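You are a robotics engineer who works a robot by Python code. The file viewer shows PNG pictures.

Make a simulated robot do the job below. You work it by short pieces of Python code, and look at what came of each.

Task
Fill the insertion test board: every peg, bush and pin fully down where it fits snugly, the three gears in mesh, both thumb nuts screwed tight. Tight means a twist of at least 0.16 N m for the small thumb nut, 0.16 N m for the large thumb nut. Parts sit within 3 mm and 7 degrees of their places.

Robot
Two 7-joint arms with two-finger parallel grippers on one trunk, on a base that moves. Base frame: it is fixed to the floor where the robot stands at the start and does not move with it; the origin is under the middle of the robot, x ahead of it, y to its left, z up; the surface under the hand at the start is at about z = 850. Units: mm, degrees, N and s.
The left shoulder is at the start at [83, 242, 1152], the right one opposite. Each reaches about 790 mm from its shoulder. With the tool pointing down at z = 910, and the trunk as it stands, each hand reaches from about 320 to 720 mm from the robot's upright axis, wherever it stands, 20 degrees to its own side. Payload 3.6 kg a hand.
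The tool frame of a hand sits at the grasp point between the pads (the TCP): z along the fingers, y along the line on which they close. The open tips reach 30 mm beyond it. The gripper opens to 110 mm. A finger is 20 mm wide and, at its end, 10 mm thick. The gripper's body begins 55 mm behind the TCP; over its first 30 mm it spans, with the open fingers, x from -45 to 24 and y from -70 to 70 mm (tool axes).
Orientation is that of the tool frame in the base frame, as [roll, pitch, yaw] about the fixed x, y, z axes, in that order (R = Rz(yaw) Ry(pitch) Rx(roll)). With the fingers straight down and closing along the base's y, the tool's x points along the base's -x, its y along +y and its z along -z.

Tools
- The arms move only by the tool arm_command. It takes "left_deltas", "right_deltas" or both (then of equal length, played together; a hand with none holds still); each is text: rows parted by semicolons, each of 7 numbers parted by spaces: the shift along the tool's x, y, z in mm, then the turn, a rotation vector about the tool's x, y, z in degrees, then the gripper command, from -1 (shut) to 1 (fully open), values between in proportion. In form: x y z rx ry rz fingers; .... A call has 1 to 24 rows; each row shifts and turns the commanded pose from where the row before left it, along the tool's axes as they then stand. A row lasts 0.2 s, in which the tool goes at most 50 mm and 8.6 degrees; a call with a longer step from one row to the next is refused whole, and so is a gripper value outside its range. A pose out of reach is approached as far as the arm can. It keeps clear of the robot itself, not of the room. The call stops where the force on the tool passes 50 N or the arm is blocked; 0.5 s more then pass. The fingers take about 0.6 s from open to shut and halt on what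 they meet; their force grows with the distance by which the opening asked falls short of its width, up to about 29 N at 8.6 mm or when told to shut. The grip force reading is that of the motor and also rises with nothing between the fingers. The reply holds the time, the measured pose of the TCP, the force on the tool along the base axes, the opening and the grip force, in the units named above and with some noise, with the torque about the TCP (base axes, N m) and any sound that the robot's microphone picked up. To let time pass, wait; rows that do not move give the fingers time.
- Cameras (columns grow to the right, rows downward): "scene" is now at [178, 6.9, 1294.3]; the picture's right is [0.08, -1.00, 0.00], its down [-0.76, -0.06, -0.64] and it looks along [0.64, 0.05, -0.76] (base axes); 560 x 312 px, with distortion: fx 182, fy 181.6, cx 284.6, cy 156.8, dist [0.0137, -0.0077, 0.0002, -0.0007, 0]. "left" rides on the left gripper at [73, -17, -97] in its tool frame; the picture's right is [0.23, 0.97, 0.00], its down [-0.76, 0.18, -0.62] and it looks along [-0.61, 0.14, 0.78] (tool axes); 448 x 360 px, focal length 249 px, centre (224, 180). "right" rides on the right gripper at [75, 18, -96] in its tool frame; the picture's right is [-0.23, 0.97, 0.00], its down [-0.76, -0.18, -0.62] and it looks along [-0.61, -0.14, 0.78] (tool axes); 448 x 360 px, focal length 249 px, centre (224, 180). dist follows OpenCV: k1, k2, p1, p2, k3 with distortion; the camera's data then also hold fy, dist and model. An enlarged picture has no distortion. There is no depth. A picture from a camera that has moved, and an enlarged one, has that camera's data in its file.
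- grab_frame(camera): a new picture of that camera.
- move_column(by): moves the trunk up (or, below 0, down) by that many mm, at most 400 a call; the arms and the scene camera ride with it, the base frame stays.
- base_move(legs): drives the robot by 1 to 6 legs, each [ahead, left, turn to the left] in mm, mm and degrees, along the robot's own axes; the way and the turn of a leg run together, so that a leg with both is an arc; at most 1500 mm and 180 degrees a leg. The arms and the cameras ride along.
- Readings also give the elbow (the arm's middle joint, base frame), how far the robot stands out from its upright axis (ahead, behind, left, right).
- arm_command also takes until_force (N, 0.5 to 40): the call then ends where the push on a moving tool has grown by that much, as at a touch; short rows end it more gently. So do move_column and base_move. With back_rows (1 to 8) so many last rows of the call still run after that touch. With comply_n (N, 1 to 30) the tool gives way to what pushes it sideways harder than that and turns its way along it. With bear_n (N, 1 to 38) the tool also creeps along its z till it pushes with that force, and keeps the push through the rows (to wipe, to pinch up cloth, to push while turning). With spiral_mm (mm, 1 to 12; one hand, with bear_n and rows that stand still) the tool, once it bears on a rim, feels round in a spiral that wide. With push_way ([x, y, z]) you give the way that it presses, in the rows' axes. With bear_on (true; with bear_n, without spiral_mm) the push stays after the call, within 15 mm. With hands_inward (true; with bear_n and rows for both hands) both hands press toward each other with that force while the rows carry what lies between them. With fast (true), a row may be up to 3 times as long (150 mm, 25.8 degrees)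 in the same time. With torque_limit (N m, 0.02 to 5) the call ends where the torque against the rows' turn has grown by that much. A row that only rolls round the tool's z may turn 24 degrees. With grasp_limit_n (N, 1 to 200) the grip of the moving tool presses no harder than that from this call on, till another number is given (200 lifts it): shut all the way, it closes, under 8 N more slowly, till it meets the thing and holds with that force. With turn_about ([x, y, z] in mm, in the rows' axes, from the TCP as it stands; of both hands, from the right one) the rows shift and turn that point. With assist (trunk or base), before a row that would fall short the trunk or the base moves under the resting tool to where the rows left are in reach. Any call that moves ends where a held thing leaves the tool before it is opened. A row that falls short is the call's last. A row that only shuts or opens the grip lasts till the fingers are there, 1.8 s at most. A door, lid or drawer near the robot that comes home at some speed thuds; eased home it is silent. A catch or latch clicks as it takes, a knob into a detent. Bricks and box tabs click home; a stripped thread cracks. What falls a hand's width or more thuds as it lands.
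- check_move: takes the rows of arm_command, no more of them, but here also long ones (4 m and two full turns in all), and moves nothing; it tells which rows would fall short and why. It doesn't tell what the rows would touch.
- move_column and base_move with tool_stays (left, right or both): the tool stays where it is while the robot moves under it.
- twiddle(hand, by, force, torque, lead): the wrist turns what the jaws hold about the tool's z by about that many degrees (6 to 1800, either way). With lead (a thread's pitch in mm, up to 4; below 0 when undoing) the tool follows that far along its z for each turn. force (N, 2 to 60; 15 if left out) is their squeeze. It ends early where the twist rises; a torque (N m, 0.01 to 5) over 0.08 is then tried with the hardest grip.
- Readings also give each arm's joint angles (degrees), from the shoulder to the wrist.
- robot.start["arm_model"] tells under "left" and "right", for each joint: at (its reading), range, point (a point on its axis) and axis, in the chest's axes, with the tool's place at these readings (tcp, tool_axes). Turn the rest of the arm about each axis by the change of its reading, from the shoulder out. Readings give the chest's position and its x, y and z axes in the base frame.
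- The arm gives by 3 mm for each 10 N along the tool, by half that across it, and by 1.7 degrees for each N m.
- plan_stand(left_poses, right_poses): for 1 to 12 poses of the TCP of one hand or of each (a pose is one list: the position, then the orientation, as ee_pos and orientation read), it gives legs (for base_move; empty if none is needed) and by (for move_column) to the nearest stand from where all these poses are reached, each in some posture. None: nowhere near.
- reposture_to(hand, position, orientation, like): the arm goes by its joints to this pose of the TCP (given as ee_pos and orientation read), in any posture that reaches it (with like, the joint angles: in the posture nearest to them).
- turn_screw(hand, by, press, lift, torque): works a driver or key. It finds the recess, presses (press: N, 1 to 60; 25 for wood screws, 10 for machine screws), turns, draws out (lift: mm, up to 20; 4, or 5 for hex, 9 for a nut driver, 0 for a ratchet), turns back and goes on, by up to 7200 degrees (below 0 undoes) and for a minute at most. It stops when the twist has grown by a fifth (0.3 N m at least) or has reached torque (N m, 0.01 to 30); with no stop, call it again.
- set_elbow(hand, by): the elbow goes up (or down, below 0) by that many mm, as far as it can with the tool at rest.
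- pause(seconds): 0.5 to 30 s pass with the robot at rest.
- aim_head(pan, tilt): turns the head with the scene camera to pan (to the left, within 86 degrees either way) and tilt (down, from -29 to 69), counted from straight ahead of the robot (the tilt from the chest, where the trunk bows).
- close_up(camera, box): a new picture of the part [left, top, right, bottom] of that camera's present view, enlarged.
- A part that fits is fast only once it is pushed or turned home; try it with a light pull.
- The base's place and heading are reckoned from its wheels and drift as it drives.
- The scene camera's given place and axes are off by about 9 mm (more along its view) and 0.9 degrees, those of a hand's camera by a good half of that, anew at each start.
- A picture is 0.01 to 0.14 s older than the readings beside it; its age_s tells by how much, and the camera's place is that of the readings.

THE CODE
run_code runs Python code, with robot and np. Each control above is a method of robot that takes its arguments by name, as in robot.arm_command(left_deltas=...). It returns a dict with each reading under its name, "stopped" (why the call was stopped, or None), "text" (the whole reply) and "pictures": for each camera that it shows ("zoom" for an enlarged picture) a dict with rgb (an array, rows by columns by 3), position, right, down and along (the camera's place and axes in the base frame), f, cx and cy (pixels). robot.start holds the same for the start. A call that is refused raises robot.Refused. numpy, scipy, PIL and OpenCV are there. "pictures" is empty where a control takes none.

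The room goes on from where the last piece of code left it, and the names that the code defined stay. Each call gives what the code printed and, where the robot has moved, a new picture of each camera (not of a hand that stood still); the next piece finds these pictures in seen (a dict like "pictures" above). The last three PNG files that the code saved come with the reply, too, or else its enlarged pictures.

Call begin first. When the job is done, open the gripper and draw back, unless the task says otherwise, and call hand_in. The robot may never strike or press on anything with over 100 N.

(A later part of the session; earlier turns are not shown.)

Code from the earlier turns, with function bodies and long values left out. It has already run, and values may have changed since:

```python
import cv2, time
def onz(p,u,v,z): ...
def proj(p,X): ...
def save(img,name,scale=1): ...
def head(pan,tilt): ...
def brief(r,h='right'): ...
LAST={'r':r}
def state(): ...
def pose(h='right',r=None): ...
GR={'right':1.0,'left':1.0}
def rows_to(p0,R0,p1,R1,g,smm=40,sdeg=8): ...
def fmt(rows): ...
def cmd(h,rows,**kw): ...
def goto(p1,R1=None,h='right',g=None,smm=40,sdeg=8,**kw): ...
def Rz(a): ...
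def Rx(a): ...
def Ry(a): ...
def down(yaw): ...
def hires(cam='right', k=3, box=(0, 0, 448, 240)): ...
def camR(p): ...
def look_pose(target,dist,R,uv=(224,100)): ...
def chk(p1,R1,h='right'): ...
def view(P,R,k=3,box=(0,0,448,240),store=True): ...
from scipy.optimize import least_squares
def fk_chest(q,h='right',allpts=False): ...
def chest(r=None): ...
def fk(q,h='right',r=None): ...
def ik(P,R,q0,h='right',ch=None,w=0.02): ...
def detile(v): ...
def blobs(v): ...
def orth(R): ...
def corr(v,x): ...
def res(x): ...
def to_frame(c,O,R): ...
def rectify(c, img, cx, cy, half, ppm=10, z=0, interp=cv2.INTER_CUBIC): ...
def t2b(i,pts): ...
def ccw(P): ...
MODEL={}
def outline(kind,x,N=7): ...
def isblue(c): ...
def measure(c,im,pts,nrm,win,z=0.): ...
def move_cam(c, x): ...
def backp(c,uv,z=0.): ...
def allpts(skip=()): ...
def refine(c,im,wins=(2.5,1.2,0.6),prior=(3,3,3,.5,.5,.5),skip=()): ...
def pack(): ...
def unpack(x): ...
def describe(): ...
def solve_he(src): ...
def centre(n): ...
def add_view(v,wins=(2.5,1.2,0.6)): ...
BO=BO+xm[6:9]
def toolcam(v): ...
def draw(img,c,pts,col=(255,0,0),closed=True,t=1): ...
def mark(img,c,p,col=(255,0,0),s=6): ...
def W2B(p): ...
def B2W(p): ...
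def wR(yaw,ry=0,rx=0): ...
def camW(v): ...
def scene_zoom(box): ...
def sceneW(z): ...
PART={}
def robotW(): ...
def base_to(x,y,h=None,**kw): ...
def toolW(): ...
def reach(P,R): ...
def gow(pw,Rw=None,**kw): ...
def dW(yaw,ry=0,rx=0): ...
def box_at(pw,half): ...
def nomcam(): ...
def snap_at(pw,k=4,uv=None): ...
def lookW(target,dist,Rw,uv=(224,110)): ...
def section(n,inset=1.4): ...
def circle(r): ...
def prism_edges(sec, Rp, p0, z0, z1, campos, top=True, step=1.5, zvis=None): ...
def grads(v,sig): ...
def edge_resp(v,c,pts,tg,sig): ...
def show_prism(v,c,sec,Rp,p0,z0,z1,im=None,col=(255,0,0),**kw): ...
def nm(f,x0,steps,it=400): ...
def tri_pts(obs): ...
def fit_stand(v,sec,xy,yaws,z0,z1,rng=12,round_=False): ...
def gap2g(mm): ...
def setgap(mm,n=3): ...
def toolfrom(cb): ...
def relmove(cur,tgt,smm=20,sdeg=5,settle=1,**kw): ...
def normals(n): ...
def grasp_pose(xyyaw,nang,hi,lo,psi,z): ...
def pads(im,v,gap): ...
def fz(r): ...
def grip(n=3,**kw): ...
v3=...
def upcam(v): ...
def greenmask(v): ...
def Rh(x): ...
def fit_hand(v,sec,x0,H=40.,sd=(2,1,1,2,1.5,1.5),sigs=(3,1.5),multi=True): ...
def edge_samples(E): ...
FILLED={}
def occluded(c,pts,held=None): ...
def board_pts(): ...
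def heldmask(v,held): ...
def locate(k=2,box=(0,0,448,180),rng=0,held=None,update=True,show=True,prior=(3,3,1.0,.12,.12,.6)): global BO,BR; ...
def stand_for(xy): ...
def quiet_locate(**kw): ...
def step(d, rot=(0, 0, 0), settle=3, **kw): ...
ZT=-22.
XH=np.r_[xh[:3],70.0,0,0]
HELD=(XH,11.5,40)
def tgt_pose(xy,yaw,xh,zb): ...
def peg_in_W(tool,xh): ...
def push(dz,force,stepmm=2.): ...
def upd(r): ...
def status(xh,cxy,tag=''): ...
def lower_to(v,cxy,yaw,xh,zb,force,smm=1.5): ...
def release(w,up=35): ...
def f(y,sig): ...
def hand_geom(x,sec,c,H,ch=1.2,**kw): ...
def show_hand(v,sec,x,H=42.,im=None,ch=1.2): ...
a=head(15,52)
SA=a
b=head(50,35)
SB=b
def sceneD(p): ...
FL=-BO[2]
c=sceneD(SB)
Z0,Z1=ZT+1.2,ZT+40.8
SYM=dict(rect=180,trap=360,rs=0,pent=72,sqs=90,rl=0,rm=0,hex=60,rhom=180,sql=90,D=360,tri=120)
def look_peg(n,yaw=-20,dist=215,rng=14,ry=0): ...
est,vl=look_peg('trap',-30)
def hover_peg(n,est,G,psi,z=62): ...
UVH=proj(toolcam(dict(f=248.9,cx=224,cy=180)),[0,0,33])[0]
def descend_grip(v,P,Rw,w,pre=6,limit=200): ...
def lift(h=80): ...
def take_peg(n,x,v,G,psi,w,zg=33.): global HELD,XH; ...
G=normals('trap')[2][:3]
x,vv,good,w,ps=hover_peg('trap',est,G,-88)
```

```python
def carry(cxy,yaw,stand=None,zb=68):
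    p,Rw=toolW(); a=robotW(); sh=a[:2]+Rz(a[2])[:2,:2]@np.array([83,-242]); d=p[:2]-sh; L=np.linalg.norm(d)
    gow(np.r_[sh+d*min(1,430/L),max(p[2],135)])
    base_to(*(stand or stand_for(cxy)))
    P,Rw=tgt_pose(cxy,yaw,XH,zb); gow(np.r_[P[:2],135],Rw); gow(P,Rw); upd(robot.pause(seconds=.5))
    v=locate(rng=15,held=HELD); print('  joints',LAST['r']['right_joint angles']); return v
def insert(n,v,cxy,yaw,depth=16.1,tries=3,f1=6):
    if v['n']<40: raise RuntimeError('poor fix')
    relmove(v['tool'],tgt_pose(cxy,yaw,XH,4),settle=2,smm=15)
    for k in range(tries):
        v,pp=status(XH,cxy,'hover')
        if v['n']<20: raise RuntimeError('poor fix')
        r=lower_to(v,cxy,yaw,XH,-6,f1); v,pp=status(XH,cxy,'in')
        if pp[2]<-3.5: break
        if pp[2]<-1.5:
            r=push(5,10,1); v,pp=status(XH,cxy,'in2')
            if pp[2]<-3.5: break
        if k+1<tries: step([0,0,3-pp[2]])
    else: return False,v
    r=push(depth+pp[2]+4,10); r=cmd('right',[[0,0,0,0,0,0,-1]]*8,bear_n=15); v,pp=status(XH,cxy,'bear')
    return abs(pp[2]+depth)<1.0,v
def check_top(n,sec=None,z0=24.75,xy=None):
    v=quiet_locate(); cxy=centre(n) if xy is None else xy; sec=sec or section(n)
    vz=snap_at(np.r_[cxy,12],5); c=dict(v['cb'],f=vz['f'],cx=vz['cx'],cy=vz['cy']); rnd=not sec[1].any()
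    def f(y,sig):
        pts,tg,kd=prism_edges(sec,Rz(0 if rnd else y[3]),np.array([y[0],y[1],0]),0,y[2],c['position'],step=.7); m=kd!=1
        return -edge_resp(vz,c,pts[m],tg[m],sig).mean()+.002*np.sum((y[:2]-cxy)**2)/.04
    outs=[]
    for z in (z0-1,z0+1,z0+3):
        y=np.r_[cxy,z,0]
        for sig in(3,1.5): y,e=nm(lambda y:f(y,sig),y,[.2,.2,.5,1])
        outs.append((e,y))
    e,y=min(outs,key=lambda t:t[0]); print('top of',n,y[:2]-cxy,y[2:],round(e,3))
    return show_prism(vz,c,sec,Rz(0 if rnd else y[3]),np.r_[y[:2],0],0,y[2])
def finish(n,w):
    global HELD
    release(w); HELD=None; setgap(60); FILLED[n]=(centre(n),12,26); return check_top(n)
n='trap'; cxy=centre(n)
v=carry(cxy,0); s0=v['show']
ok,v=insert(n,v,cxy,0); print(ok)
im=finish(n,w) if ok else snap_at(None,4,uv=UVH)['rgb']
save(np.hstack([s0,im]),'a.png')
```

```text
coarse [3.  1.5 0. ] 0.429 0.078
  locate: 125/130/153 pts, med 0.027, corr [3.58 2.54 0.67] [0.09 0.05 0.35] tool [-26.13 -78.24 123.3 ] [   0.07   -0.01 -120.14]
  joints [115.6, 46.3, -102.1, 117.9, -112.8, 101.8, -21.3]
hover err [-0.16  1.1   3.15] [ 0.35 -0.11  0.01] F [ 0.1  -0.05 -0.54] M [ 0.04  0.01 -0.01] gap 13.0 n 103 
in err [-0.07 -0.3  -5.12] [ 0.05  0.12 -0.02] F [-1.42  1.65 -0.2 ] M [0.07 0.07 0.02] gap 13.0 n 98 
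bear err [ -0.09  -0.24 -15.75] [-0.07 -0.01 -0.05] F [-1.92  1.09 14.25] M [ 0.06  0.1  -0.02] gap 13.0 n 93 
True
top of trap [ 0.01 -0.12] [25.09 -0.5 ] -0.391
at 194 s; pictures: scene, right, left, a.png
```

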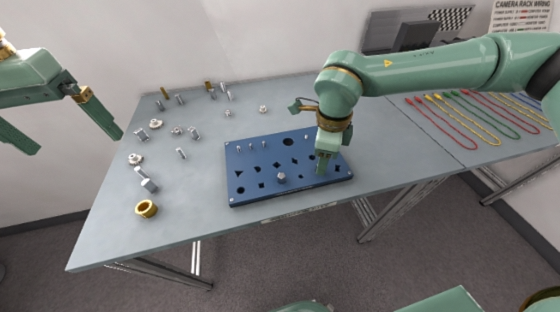

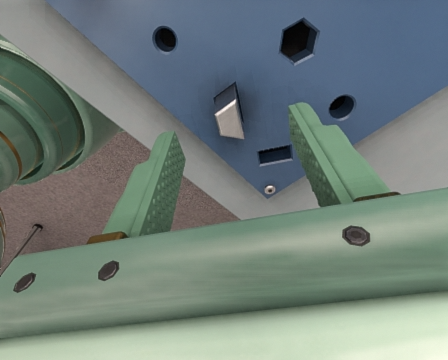

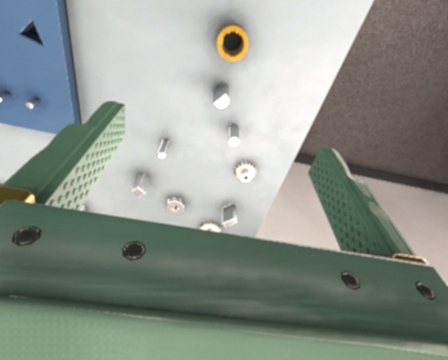

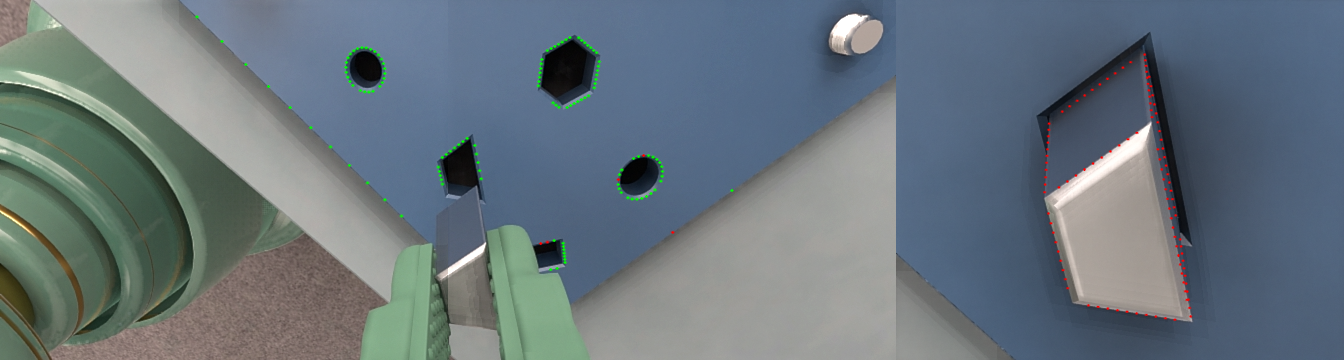

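```python
gow(np.r_[toolW()[0][:2],150]); a=robotW()
gow([a[0]+400,a[1]-130,230],dW(-170)); upd(robot.pause(seconds=.5))
v=hires('right',2,(0,0,448,240)); v['im']=detile(v); VB=camW(v); save(np.clip(v['im']*1.3,0,255).astype(np.uint8)[:460],'a.png',1.3); print(robotW(),VB['position'])
h=head(0,69); save(h,'b.png',1.5); SH=h
```

```text
[-463.3   108.94   -0.01] [  0.25 -17.95 322.03]
at 199 s; pictures: scene, right, a.png, b.png
```

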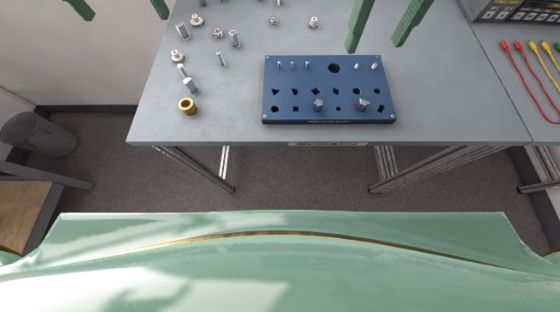

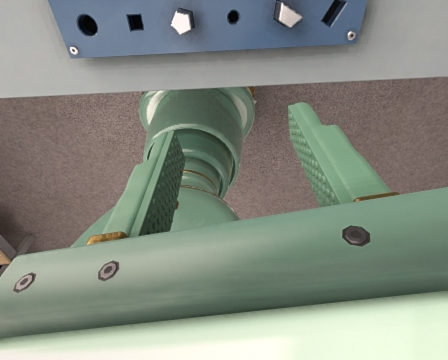

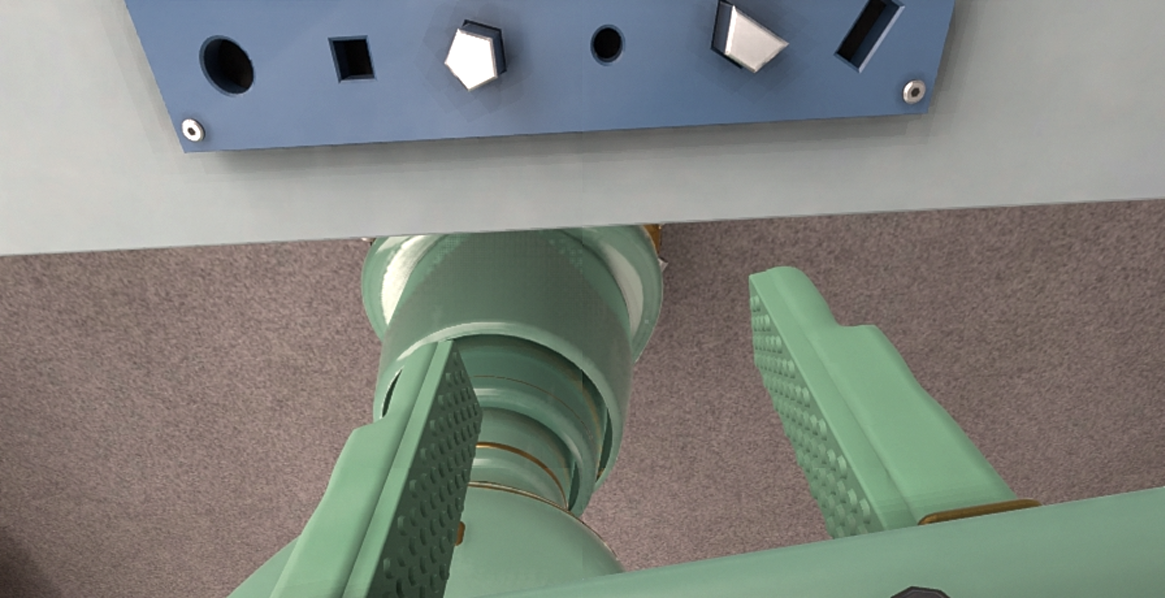

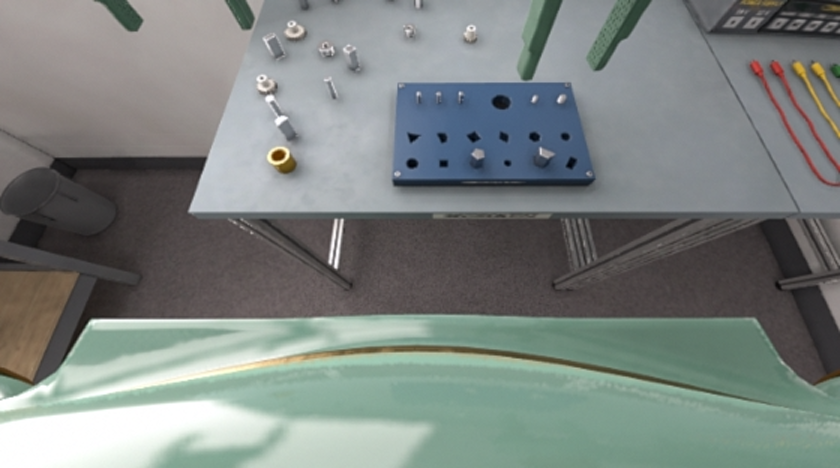

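```python
def robot2base(p):
    x,y,h=LAST['r']['robot x, y, heading']; return np.array([x,y,0])+Rz(h)@np.array(p,float)
pl,Rl=pose('left'); print(pl)
P=robot2base([250,300,1100]); print(chk(P,Rl,'left')['text'])
r=goto(P,Rl,h='left',smm=30); print(r['stands out'],r['left_joint angles'],r['stopped'])
a=robotW(); gow([a[0]+420,a[1]-230,200],dW(-30)); head(-20,50)
print(LAST['r']['stands out'])
```

```text
[ 373.3  318.  1103.3]
left hand would fall short: row 1 (row 1: joint 1, 4, 5 at its end (1 is at the shoulder); short by 26.0 mm and 0.0 degrees; the last pose is in reach with the trunk moved by -50.0 mm; with assist the robot looks for a place from which the rows are in reach)
  [t=200.9] {'left hand out of reach, approached as far as the arm can': 'row 8 (row 8: joint 1, 4, 5 at its end (1 is at the shoulder); short by 27.0 mm and 0.0 degrees)'}
[502.0, 316.0, 607.0, 468.0] [167.3, 76.3, -125.9, 144.1, 163.0, -119.2, 105.4] None
[476.0, 316.0, 607.0, 543.0]
at 206 s; pictures: scene, right, left
```

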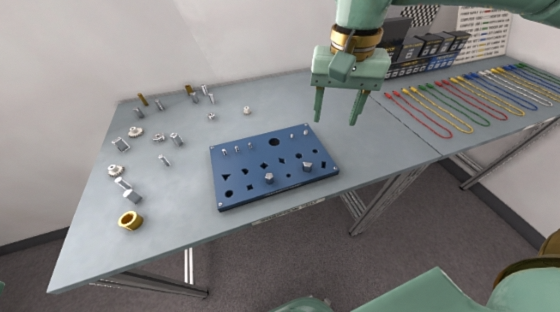

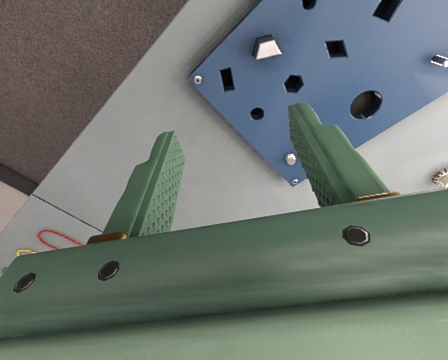

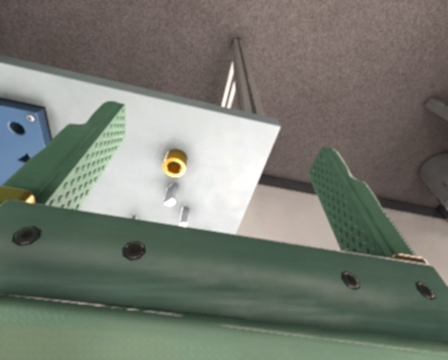

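```python
pl,Rl=pose('left'); P=robot2base([320,290,1080]); print(chk(P,Rl,'left')['text'])
r=goto(P,Rl,h='left',smm=30); print(r['stands out'],r['left_joint angles'],r['left_elbow'])
r=upd(robot.set_elbow(hand='left',by=-80)); print(r['stands out'],r['left_joint angles'],r['left_elbow'])
base_to(-465,520,0)
est,vl=look_peg('rs',-25)
x,vv,good,w,ps=hover_peg('rs',est,None,-25)
save(np.hstack([vl['show'],vv['show']]),'a.png',1.3)
```

```text
every row is in reach
[476.0, 316.0, 600.0, 543.0] [154.7, 72.2, -120.7, 137.7, 154.3, -114.8, 100.1] [180.9, 681.9, 1239.4]
  [t=208.5] {'left hand out of reach, approached as far as the arm can': 'row 1'}
[478.0, 316.0, 599.0, 543.0] [116.0, 74.1, -77.3, 137.7, 162.7, -132.6, 116.1] [206.2, 677.3, 1185.7]
rs [146.48 296.66   1.91] [(np.float64(-0.206), array([146.5, 296.7,   1.9]))]
hover [146.06 297.02   1.91] -0.21 ok [108.7, 29.3, -110.3, 68.5, -104.8, 92.8, -145.7]
at 217 s; pictures: scene, right, left, a.png
```

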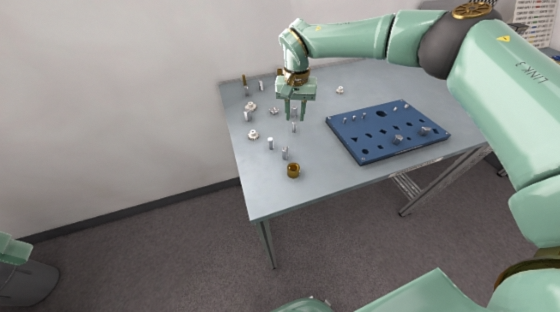

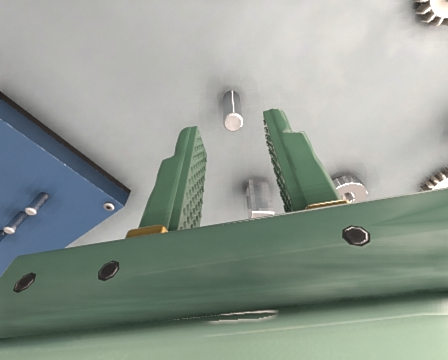

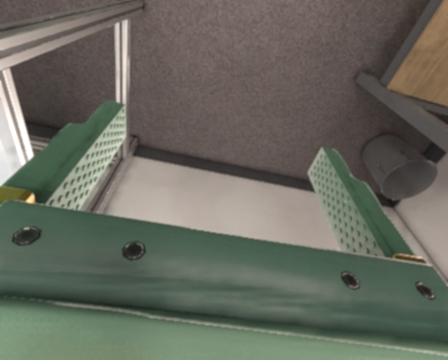

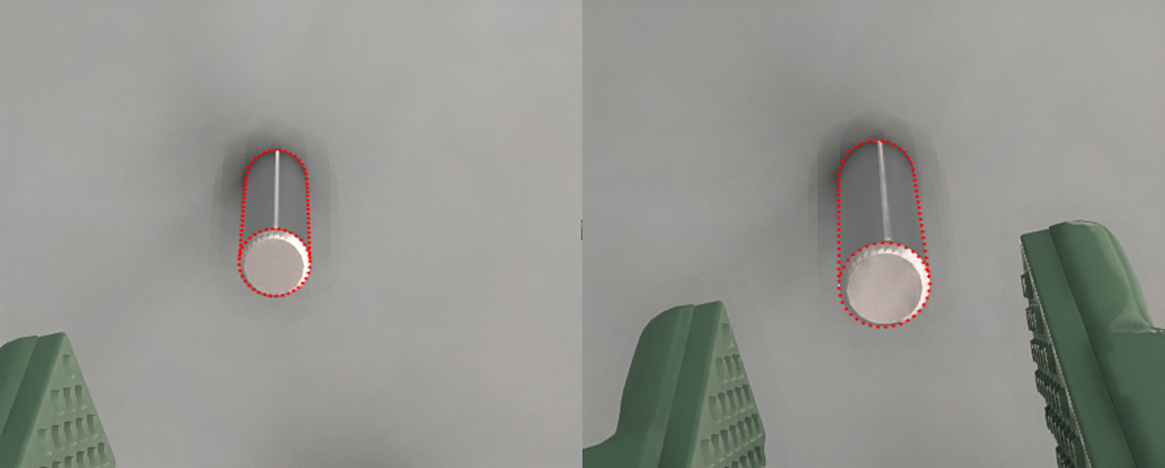

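```python
def do_rest(n,x,vv,G,ps,w,yaw,stand=None):
    vh,xh,x0=take_peg(n,x,vv,G,ps,w)
    if abs(LAST['r']['right_finger_gap']-w)>3.6 or np.abs(xh[:3]-x0[:3]).max()>2.5 or abs(xh[3]-x0[3])>3:
        save(vh['show'],'a.png',2); print('odd grip'); return False
    cxy=centre(n); v=carry(cxy,yaw,stand); s0=v['show']
    ok,v=insert(n,v,cxy,yaw); print(ok)
    im=finish(n,w) if ok else snap_at(None,4,uv=UVH)['rgb']
    save(np.hstack([vh['show'],im,cv2.resize(s0,(448,180),interpolation=cv2.INTER_AREA).repeat(2,0)]),'a.png'); return ok
ok=do_rest('rs',x,vv,None,ps,w,-15)
```

```text
grip gap 10.5 gf 29.0 F [0.02, -0.11, 0.46] M [0.01, -0.05, 0.04]
in hand [ -0.5    0.3  -55.06   0.     0.     0.  ] -> [  0.19   0.25 -54.97   0.    -0.3    0.48] -0.191 gap 10.5
  coarse [3. 3. 0.] 0.434 0.088
  locate: 166/198/232 pts, med 0.045, corr [1.62 2.24 0.47] [ 0.05 -0.01  0.52] tool [-27.63 -23.93 122.58] [  0.51   0.11 -14.19]
  joints [120.4, 44.4, -107.2, 117.6, -107.9, 96.6, -124.7]
hover err [-1.47  0.55  3.62] [ -0.24  -0.15 -15.21] F [ 0.48 -0.01 -0.27] M [-0.01  0.02 -0.02] gap 10.5 n 129 
in err [ 0.2  -0.12 -5.04] [  0.12  -0.09 -14.84] F [-0.48  0.6  -0.3 ] M [-0.    0.04  0.  ] gap 10.5 n 102 
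bear err [  0.29   0.08 -16.07] [  0.11  -0.23 -14.83] F [-1.54 -1.46 13.4 ] M [-0.14  0.09 -0.03] gap 10.5 n 80 
True
top of rs [0.05 0.01] [25.35  1.85] -0.349
at 241 s; pictures: scene, right, left, a.png
```

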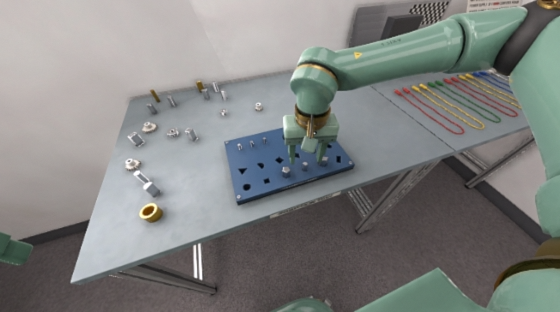

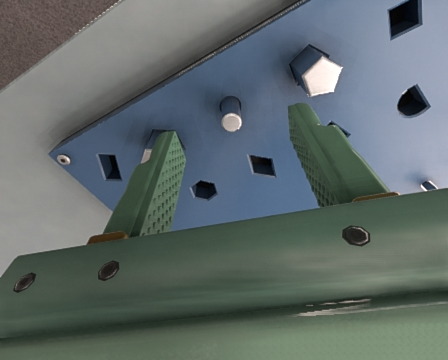

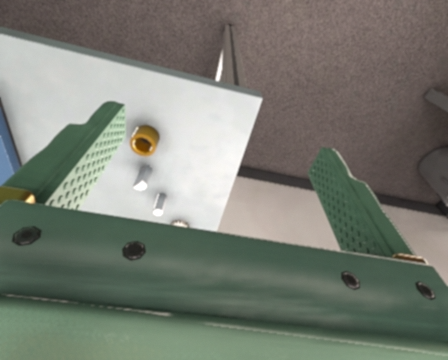

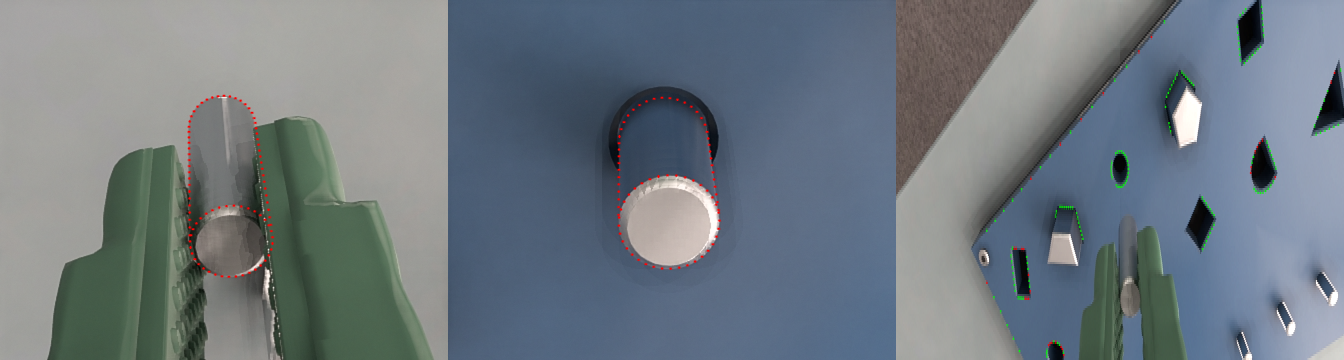

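```python
gow(np.r_[toolW()[0][:2],110]); setgap(110)
CV=[]
for yaw,ry in ((0,8),(-70,10),(-150,10)):
    Rw=dW(yaw,ry); P=lookW([27,108,0],195,Rw,uv=(224,95)); gow(np.r_[P[:2],max(110,P[2])],Rw); gow(P,Rw); upd(robot.pause(seconds=.5))
    v=locate(k=3,box=(0,0,448,240),show=False); CV.append(v)
ims=[]
for v in CV:
    im=np.clip(rectify(v['cb'],v['im'],27.5,108,(18,45),11)*1.5,0,255).astype(np.uint8).copy()
    for n in('D','tri'):
        for p in outline(*MODEL[n])[0]: cv2.circle(im,(int((108+45-p[1])*11*16),int((27.5+18-p[0])*11*16)),16,(255,0,0),-1,cv2.LINE_AA,4)
    ims.append(im)
save(np.vstack(ims),'a.png')
```

```text
locate: 167/191/215 pts, med 0.022, corr [-0.54  0.36  0.42] [0.13 0.15 0.  ] tool [ 42.24 112.54  87.43] [-0.03  8.11  0.32]
  locate: 158/175/197 pts, med 0.033, corr [1.13 0.44 0.09] [-0.04  0.    0.15] tool [36.83 93.69 87.28] [ -0.13  10.14 -70.  ]
  locate: 143/169/199 pts, med 0.025, corr [-1.36 -1.04  0.55] [ 0.08 -0.05 -0.14] tool [14.75 94.35 87.54] [  -0.05    9.76 -149.91]
at 253 s; pictures: scene, right, a.png
```

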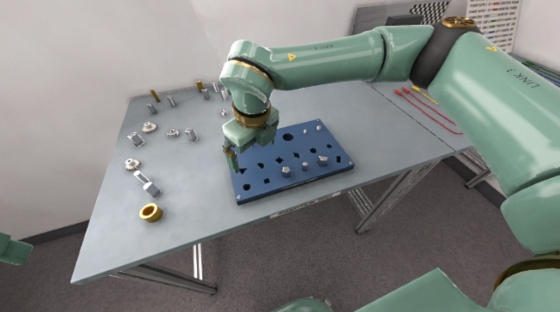

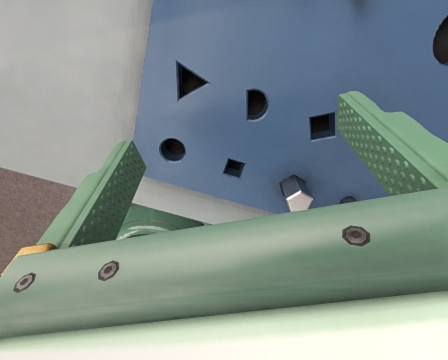

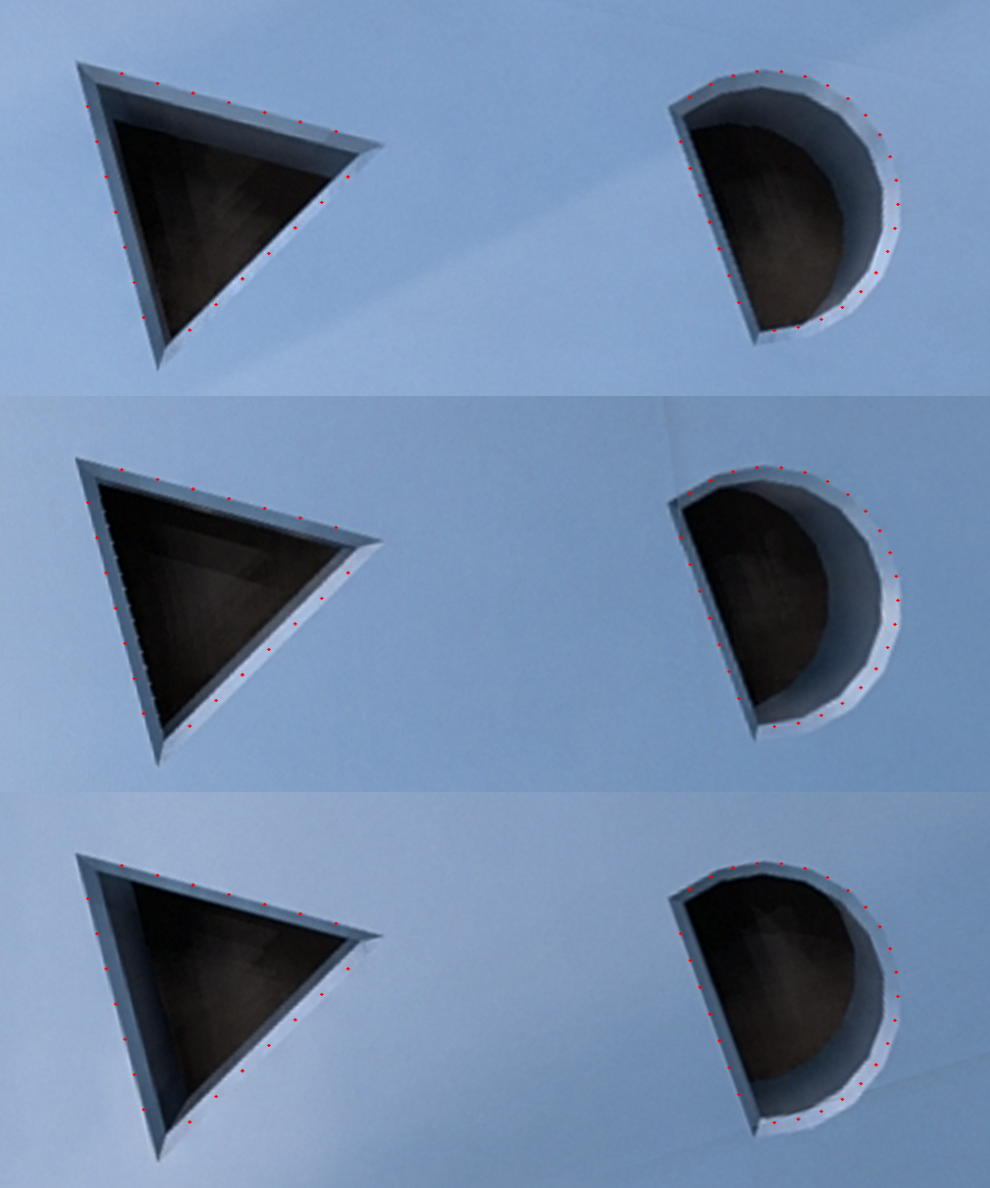

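```python
MODEL['tri']=('poly',ccw(np.array([[45.5-r_/11,153-c_/11] for c_,r_ in[(76,61.5),(385,145),(158,372)]])).ravel())
MODEL['D']=('D',np.array([26.82,83.45,12.48,np.radians(110.3),5.22]))
for n in('tri','D'):
    k,x0=MODEL[n]; pts,nr=outline(k,x0,N=14); M=[];I=[]
    for v in CV:
        m,ok=measure(v['cb'],v['im'],pts,nr,0.3); M.append(m[ok]); I.append(np.where(ok)[0])
    M=np.vstack(M); I=np.concatenate(I)
    def f(x): p,nn=outline(k,x,N=14); return np.sum((M-p[I])*nn[I],1)
    s=least_squares(f,x0,loss='cauchy',f_scale=.08); MODEL[n]=(k,s.x); print(n,x0,s.x,len(I),np.median(np.abs(s.fun)),centre(n),normals(n))
gow(np.r_[toolW()[0][:2],135]); gow([-20,100,140],dW(-25)); setgap(60)
base_to(-465,540,0)
est,vl=look_peg('D',-25); save(vl['show'],'a.png',1.5)
print([(a[0],round((a[0]+est[2]-90+180)%360-180,1)) for a in normals('D')])
```

```text
tri [ 11.68 138.64  32.32 118.    39.91 146.09] [ 11.66 138.64  32.33 117.9   39.96 146.17] 112 0.016065675819058864 [ 27.98 134.24] [(-135.09, 7.05, -14.1, 24.4), (-15.09, 7.05, -14.1, 24.4), (104.91, 7.05, -14.1, 24.4)]
D [26.82 83.45 12.48  1.93  5.22] [26.68 83.46 12.34  1.92  5.21] 150 0.030947945017922963 [26.68 83.46] [(109.79, 3.81, -10.94, 20.5)]
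D [ 43.3  364.68 120.47] [(np.float64(-0.255), array([ 43.3, 364.7, 120.5])), (np.float64(-0.255), array([ 43.3, 364.7, 120.4])), (np.float64(-0.204), array([ 43.2, 363.2, 114.2])), (np.float64(-0.188), array([ 43.3, 364.7, 146.8]))]
[(109.79, np.float64(140.3))]
at 264 s; pictures: scene, right, left, a.png
```

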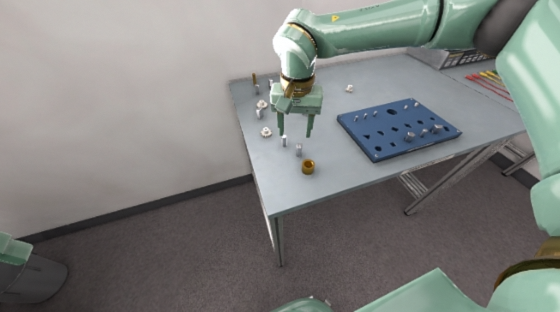

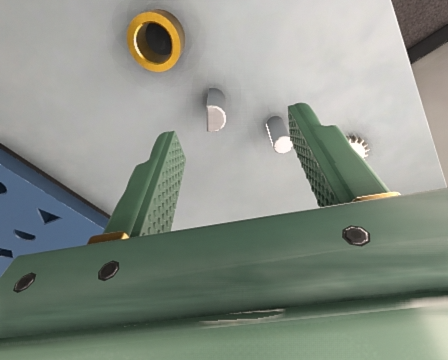

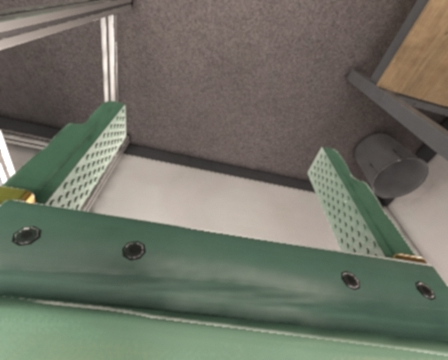

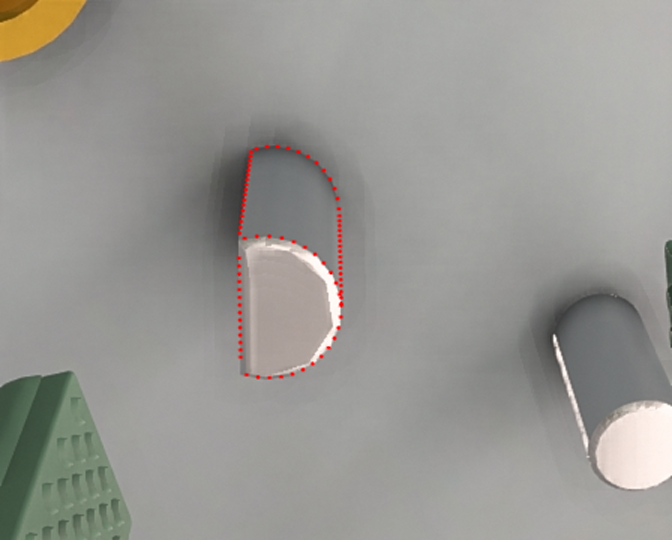

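```python
G=normals('D')[0][:3]
x,vv,good,w,ps=hover_peg('D',est,G,-40)
if good: ok=do_rest('D',x,vv,G,ps,w,0)
else: save(vv['show'],'a.png',1.5)
```

```text
hover [ 43.13 362.06 120.69] -0.249 BAD [112.4, 39.0, -111.1, 99.9, -109.4, 89.6, -107.7]
at 267 s; pictures: scene, right, a.png
```

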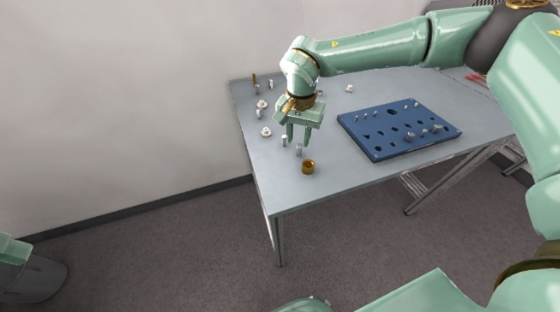

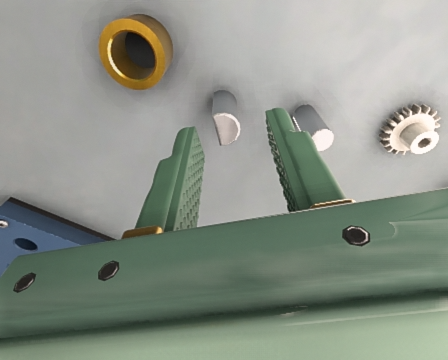

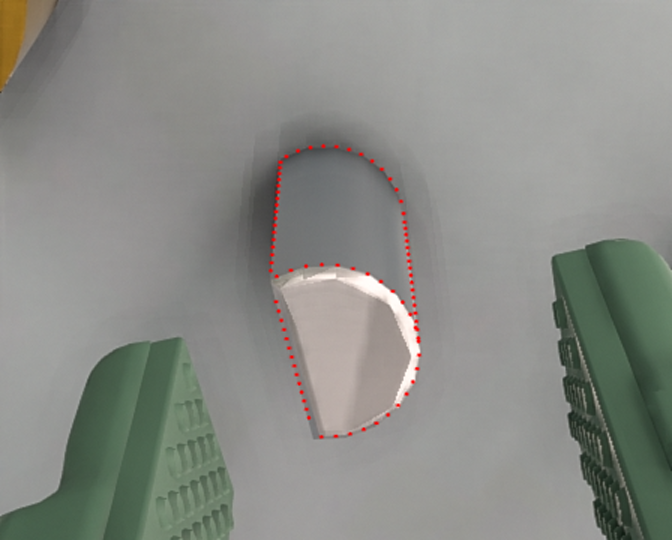

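```python
ok=do_rest('D',x,vv,G,ps,w,0)
```

```text
grip gap 13.9 gf 29.1 F [0.13, -0.01, -0.04] M [-0.02, 0.02, 0.01]
in hand [ -0.5   -3.27 -56.31 160.21   0.     0.  ] -> [ -0.38  -3.12 -55.67 159.94   0.27   0.14] -0.198 gap 13.9
  coarse [1.5 0.  0. ] 0.432 0.083
  locate: 216/248/272 pts, med 0.044, corr [ 1.54  1.4  -0.82] [0.   0.01 0.29] tool [ 27.85  82.73 123.02] [  -0.48   -0.09 -160.15]
  joints [111.8, 47.3, -96.7, 118.5, -115.6, 106.1, 17.7]
hover err [ 0.48 -0.24  2.92] [-0.28 -0.3   0.  ] F [ 0.48  0.3  -0.32] M [ 0.01 -0.03 -0.02] gap 13.9 n 108 
in err [ 0.14 -0.23 -4.45] [0.18 0.4  0.03] F [-0.81  2.29 -0.2 ] M [ 0.13  0.03 -0.02] gap 13.9 n 87 
bear err [  0.25   0.07 -16.13] [ 0.01  0.05 -0.05] F [-1.31 -1.72 13.28] M [-0.08  0.06 -0.01] gap 13.9 n 75 
True
top of D [0.06 0.03] [24.48  0.4 ] -0.38
at 293 s; pictures: scene, right, left, a.png
```

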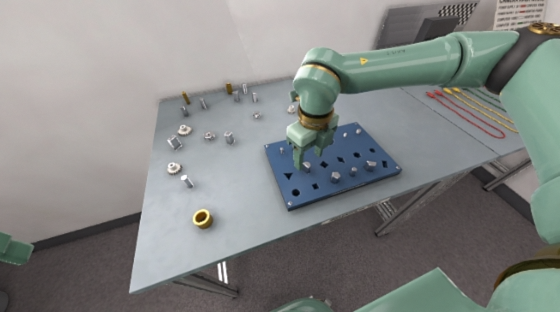

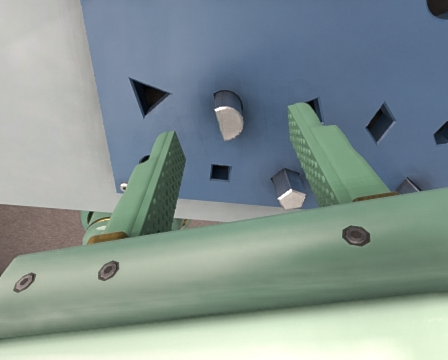

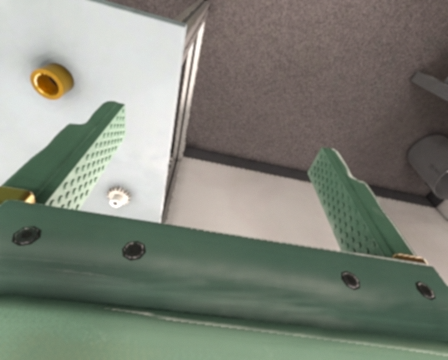

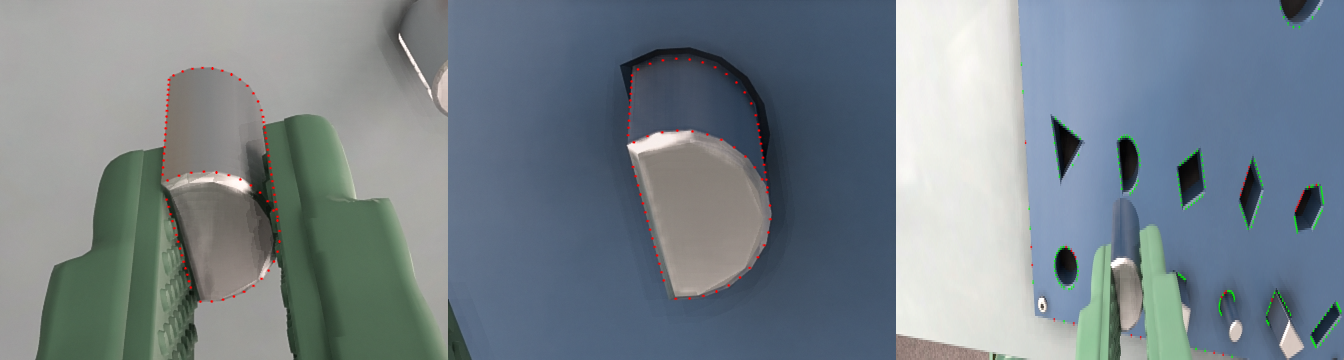

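```python
def hover_peg(n,est,G,psi,z=62):
    P,Rw,ps=grasp_pose(est,*G,psi,z) if G else (np.r_[est[:2],z],dW(psi),psi)
    w=(G[1]-G[2]) if G else 2*section(n)[0][0,0]
    gow(np.r_[P[:2],max(toolW()[0][2],95)],Rw); setgap(w+22); gow(P,Rw,smm=15); upd(robot.pause(seconds=.5))
    v=snap_at(np.r_[est[:2],0],3.5)
    x,al=fit_stand(v,section(n),est[:2],[est[2]-3,est[2],est[2]+3] if G else [0],Z0,Z1,rng=4,round_=not G)
    if not G: x[2]=est[2]
    v['show']=show_prism(v,v['cb'],section(n),Rz(x[2]*bool(G)),np.r_[x[:2],0],Z0,Z1)
    good=np.linalg.norm(x[:2]-est[:2])<3.6 and abs(x[2]-est[2])<4 and al[0][0]<-0.16
    print('hover',x,al[0][0],'ok' if good else 'BAD',LAST['r']['right_joint angles']); return x,v,good,w,ps
def park(yaw=-25,z=145,d=(400,-220)):
    gow(np.r_[toolW()[0][:2],max(z,toolW()[0][2])]); a=robotW(); gow(np.r_[a[:2]+Rz(a[2])[:2,:2]@np.array(d),z],dW(yaw+a[2]))
park(); base_to(-465,600,0)
PART['rm']=PART['rm']+[-6,-4]
est,vl=look_peg('rm',-25)
x,vv,good,w,ps=hover_peg('rm',est,None,-25)
if good: ok=do_rest('rm',x,vv,None,ps,w,0)
else: save(np.hstack([vl['show'],vv['show']]),'a.png',1.3)
```

```text
rm [ 98.93 393.13   3.86] [(np.float64(-0.211), array([ 98.9, 393.1,   3.9]))]
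hover [ 99.29 393.26   3.86] -0.205 ok [111.0, 35.2, -111.0, 86.2, -106.7, 90.6, -133.3]
grip gap 14.7 gf 29.4 F [0.18, 0.02, 0.72] M [-0.03, -0.02, 0.02]
in hand [ -0.5    0.3  -54.95   0.     0.     0.  ] -> [ -0.12   0.44 -55.54  -0.     0.55   0.02] -0.199 gap 14.7
  coarse [0.  7.5 0. ] 0.515 0.08
  locate: 144/165/191 pts, med 0.037, corr [ 0.75  7.25 -0.66] [ 0.13 -0.05  0.29] tool [  28.61 -129.13  123.59] [-0.02 -0.02  0.21]
  joints [122.7, 45.0, -109.5, 117.5, -106.7, 95.8, -140.3]
hover err [ 0.83 -1.26  4.15] [0.01 0.08 0.21] F [-0.05  0.37 -0.78] M [-0.01  0.01 -0.01] gap 14.7 n 100 
in err [ 0.04 -0.06 -5.8 ] [ 0.   -0.3   0.27] F [1.18 1.17 0.56] M [ 0.03 -0.05  0.02] gap 14.7 n 75 
bear err [  0.68   0.44 -17.28] [-0.08 -0.6   0.28] F [-1.37 -0.35 13.81] M [-0.01  0.09  0.  ] gap 14.7 n 72 
False
at 326 s; pictures: scene, right, left, a.png
```

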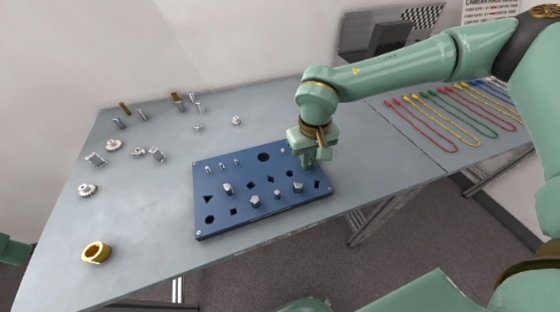

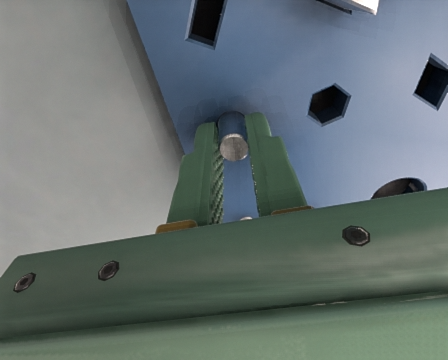

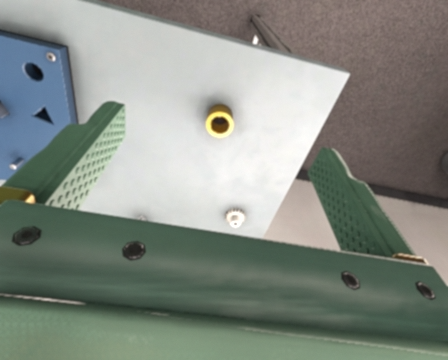

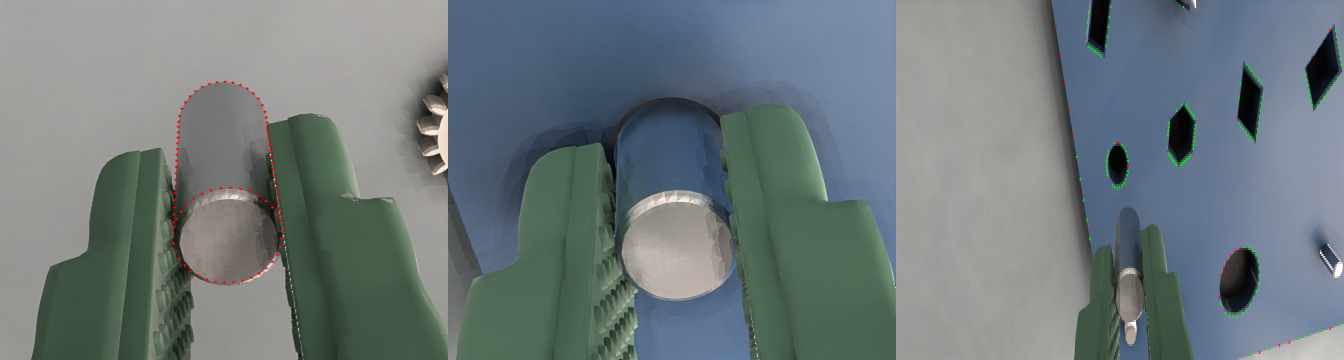

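```python
im=finish('rm',w); save(im,'a.png')
def insert(n,v,cxy,yaw,depth=16.1,tries=3,f1=6):
    if v['n']<40: raise RuntimeError('poor fix')
    relmove(v['tool'],tgt_pose(cxy,yaw,XH,4),settle=2,smm=15)
    for k in range(tries):
        v,pp=status(XH,cxy,'hover')
        if v['n']<20: raise RuntimeError('poor fix')
        r=lower_to(v,cxy,yaw,XH,-6,f1); v,pp=status(XH,cxy,'in')
        if pp[2]<-3.5: break
        if pp[2]<-1.5:
            r=push(5,10,1); v,pp=status(XH,cxy,'in2')
            if pp[2]<-3.5: break
        if k+1<tries: step([0,0,3-pp[2]])
    else: return False,v
    r=push(depth+pp[2]+4,10); r=cmd('right',[[0,0,0,0,0,0,-1]]*8,bear_n=15); v,pp=status(XH,cxy,'bear')
    return -2<pp[2]+depth<1.0,v
park(-40,150,(340,-330)); print(LAST['r']['stands out'])
base_to(-480,850,0); head(-40,50)
```

```text
top of rm [-0.14  0.14] [25.24  6.79] -0.369
[391.0, 313.0, 599.0, 614.0]
at 340 s; pictures: scene, right, left, a.png
```

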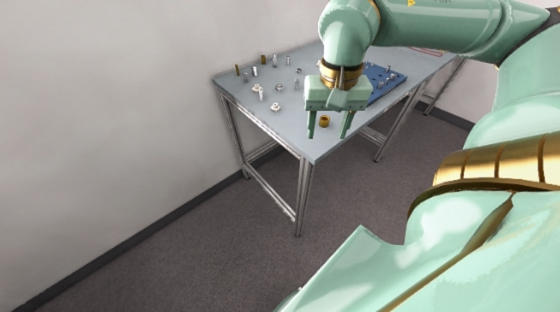

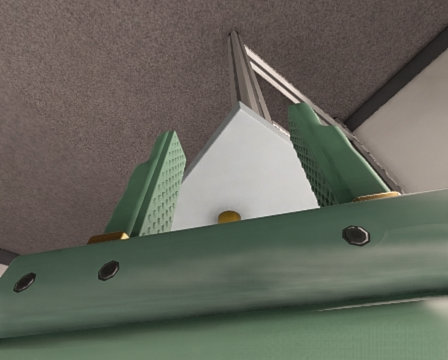

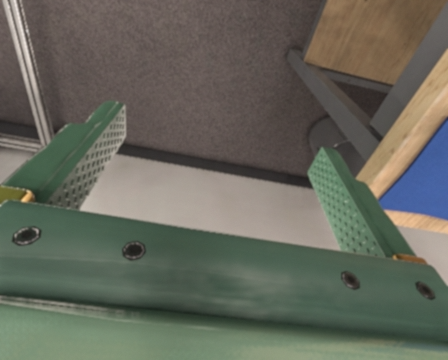

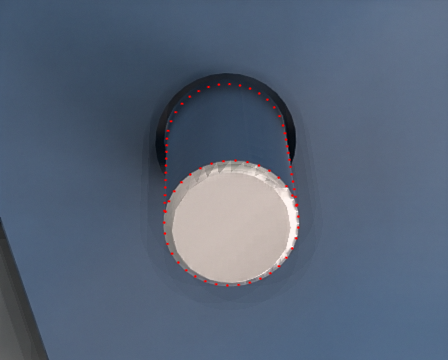

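```python
t0=LAST['r']['clock']; base_to(-90,840,0); print(LAST['r']['clock']-t0,robotW(),LAST['r']['stands out'])
est,vl=look_peg('sql',-45,rng=18); save(vl['show'],'a.png',1.3)
print([(a[0],round((a[0]+est[2]-90+180)%360-180,1)) for a in normals('sql')],LAST['r']['right_joint angles'])
```

```text
6.400000000000034 [-90.82 835.45  -0.4 ] [392.0, 324.0, 599.0, 614.0]
sql [232.55 269.82  18.36] [(np.float64(-0.257), array([232.6, 269.8,  18.4])), (np.float64(-0.257), array([232.5, 269.8,  18.4])), (np.float64(-0.256), array([232.6, 269.8,  19. ])), (np.float64(-0.256), array([232.6, 269.7,  18.9]))]
[(119.9, np.float64(48.3)), (-149.99, np.float64(138.4)), (-60.09, np.float64(-131.7)), (29.9, np.float64(-41.7))] [119.8, 103.8, -104.9, 109.0, -133.2, 118.7, -169.7]
at 348 s; pictures: scene, right, left, a.png
```

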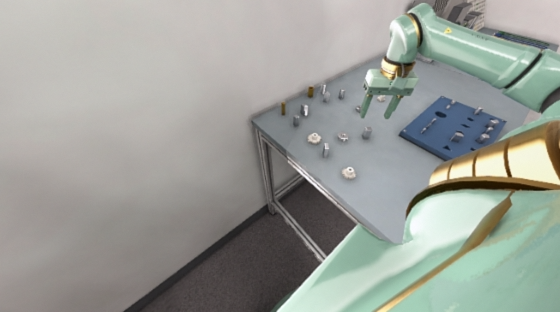

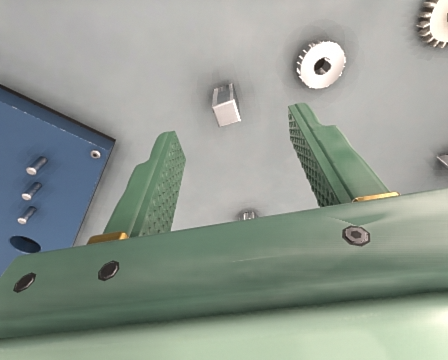

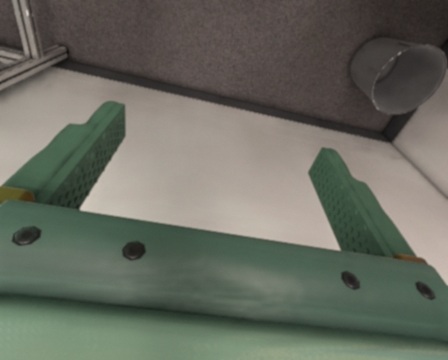

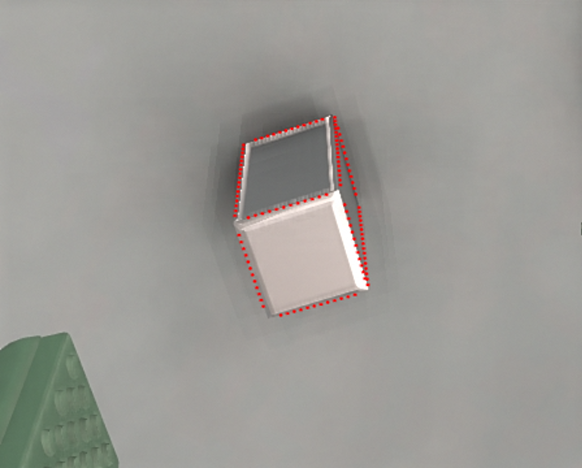

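```python
_base_to=base_to
def base_to(x,y,h=None):
    a=robotW()
    side_now=a[1]>700 and a[0]>-450; side_to=y>700 and x>-450
    if side_now and not side_to: _base_to(-480,a[1],0)
    elif side_to and not side_now:
        if a[0]>-455: _base_to(-475,a[1],0)
        _base_to(-480,y,0)
    elif not side_now and not side_to and (a[0]>-455 or x>-455) and max(a[1],y)>260:
        if a[0]>-455: _base_to(-470,a[1],0)
        if x>-455: _base_to(-470,y,0)
    return _base_to(x,y,h)
def stand_for(xy):
    x=float(np.clip(xy[0]-440,-470,-320)); y=xy[1]+190
    if x>-455: y=min(y,190)
    return (x,y,0)
def carry(cxy,yaw,stand=None,zb=68):
    p,Rw=toolW(); a=robotW(); sh=a[:2]+Rz(a[2])[:2,:2]@np.array([83,-242]); d=p[:2]-sh; L=np.linalg.norm(d)
    gow(np.r_[p[:2],max(p[2],135)]) if p[2]<125 and L<520 else None
    gow(np.r_[sh+d*min(1,430/L),max(p[2],135)])
    base_to(*(stand or stand_for(cxy)))
    P,Rw=tgt_pose(cxy,yaw,XH,zb); gow(np.r_[P[:2],max(135,P[2])],Rw); gow(P,Rw); upd(robot.pause(seconds=.5))
    v=locate(rng=24,held=HELD); print('  joints',LAST['r']['right_joint angles']); return v
G=normals('sql')[2][:3]
x,vv,good,w,ps=hover_peg('sql',est,G,-131)
if good: ok=do_rest('sql',x,vv,G,ps,w,90)
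else: save(vv['show'],'a.png',1.5)
```

```text
hover [231.3  269.62  19.18] -0.214 ok [123.7, 104.2, -114.6, 106.1, -131.0, 109.6, -81.1]
grip gap 16.7 gf 29.6 F [-0.17, -0.2, 0.39] M [-0.01, 0.02, -0.04]
in hand [ -0.5    0.3  -54.67 150.09   0.     0.  ] -> [  1.18   0.29 -54.65 149.91  -0.21  -0.11] -0.242 gap 16.7
  coarse [3. 6. 1.] 0.343 0.07
  locate: 114/119/131 pts, med 0.033, corr [ 3.04  7.31 -0.11] [-0.04  0.07  0.95] tool [ 29.97  34.49 122.47] [ -0.28  -0.16 -59.24]
  joints [111.9, 40.9, -96.0, 118.7, -115.2, 105.9, -75.7]
hover err [ 0.72 -1.06  3.93] [ 0.05 -0.09 90.36] F [ 0.44  0.17 -0.42] M [-0.01 -0.01 -0.01] gap 16.7 n 68 
in err [ 0.2   0.18 -2.4 ] [ 0.23 -0.06 89.88] F [-2.41 -0.71 -1.3 ] M [-0.03  0.08 -0.03] gap 16.7 n 57 STOP
in2 err [ 0.22  0.2  -6.1 ] [ 0.21 -0.08 89.9 ] F [-1.67 -0.64  0.46] M [-0.05  0.07  0.05] gap 16.7 n 55 
bear err [  0.1    0.49 -15.58] [ 0.    0.   89.86] F [-1.87 -1.92 13.02] M [-0.14  0.05  0.  ] gap 16.7 n 50 
True
top of sql [0.25 0.14] [25.08 -0.75] -0.456
at 383 s; pictures: scene, right, left, a.png
```

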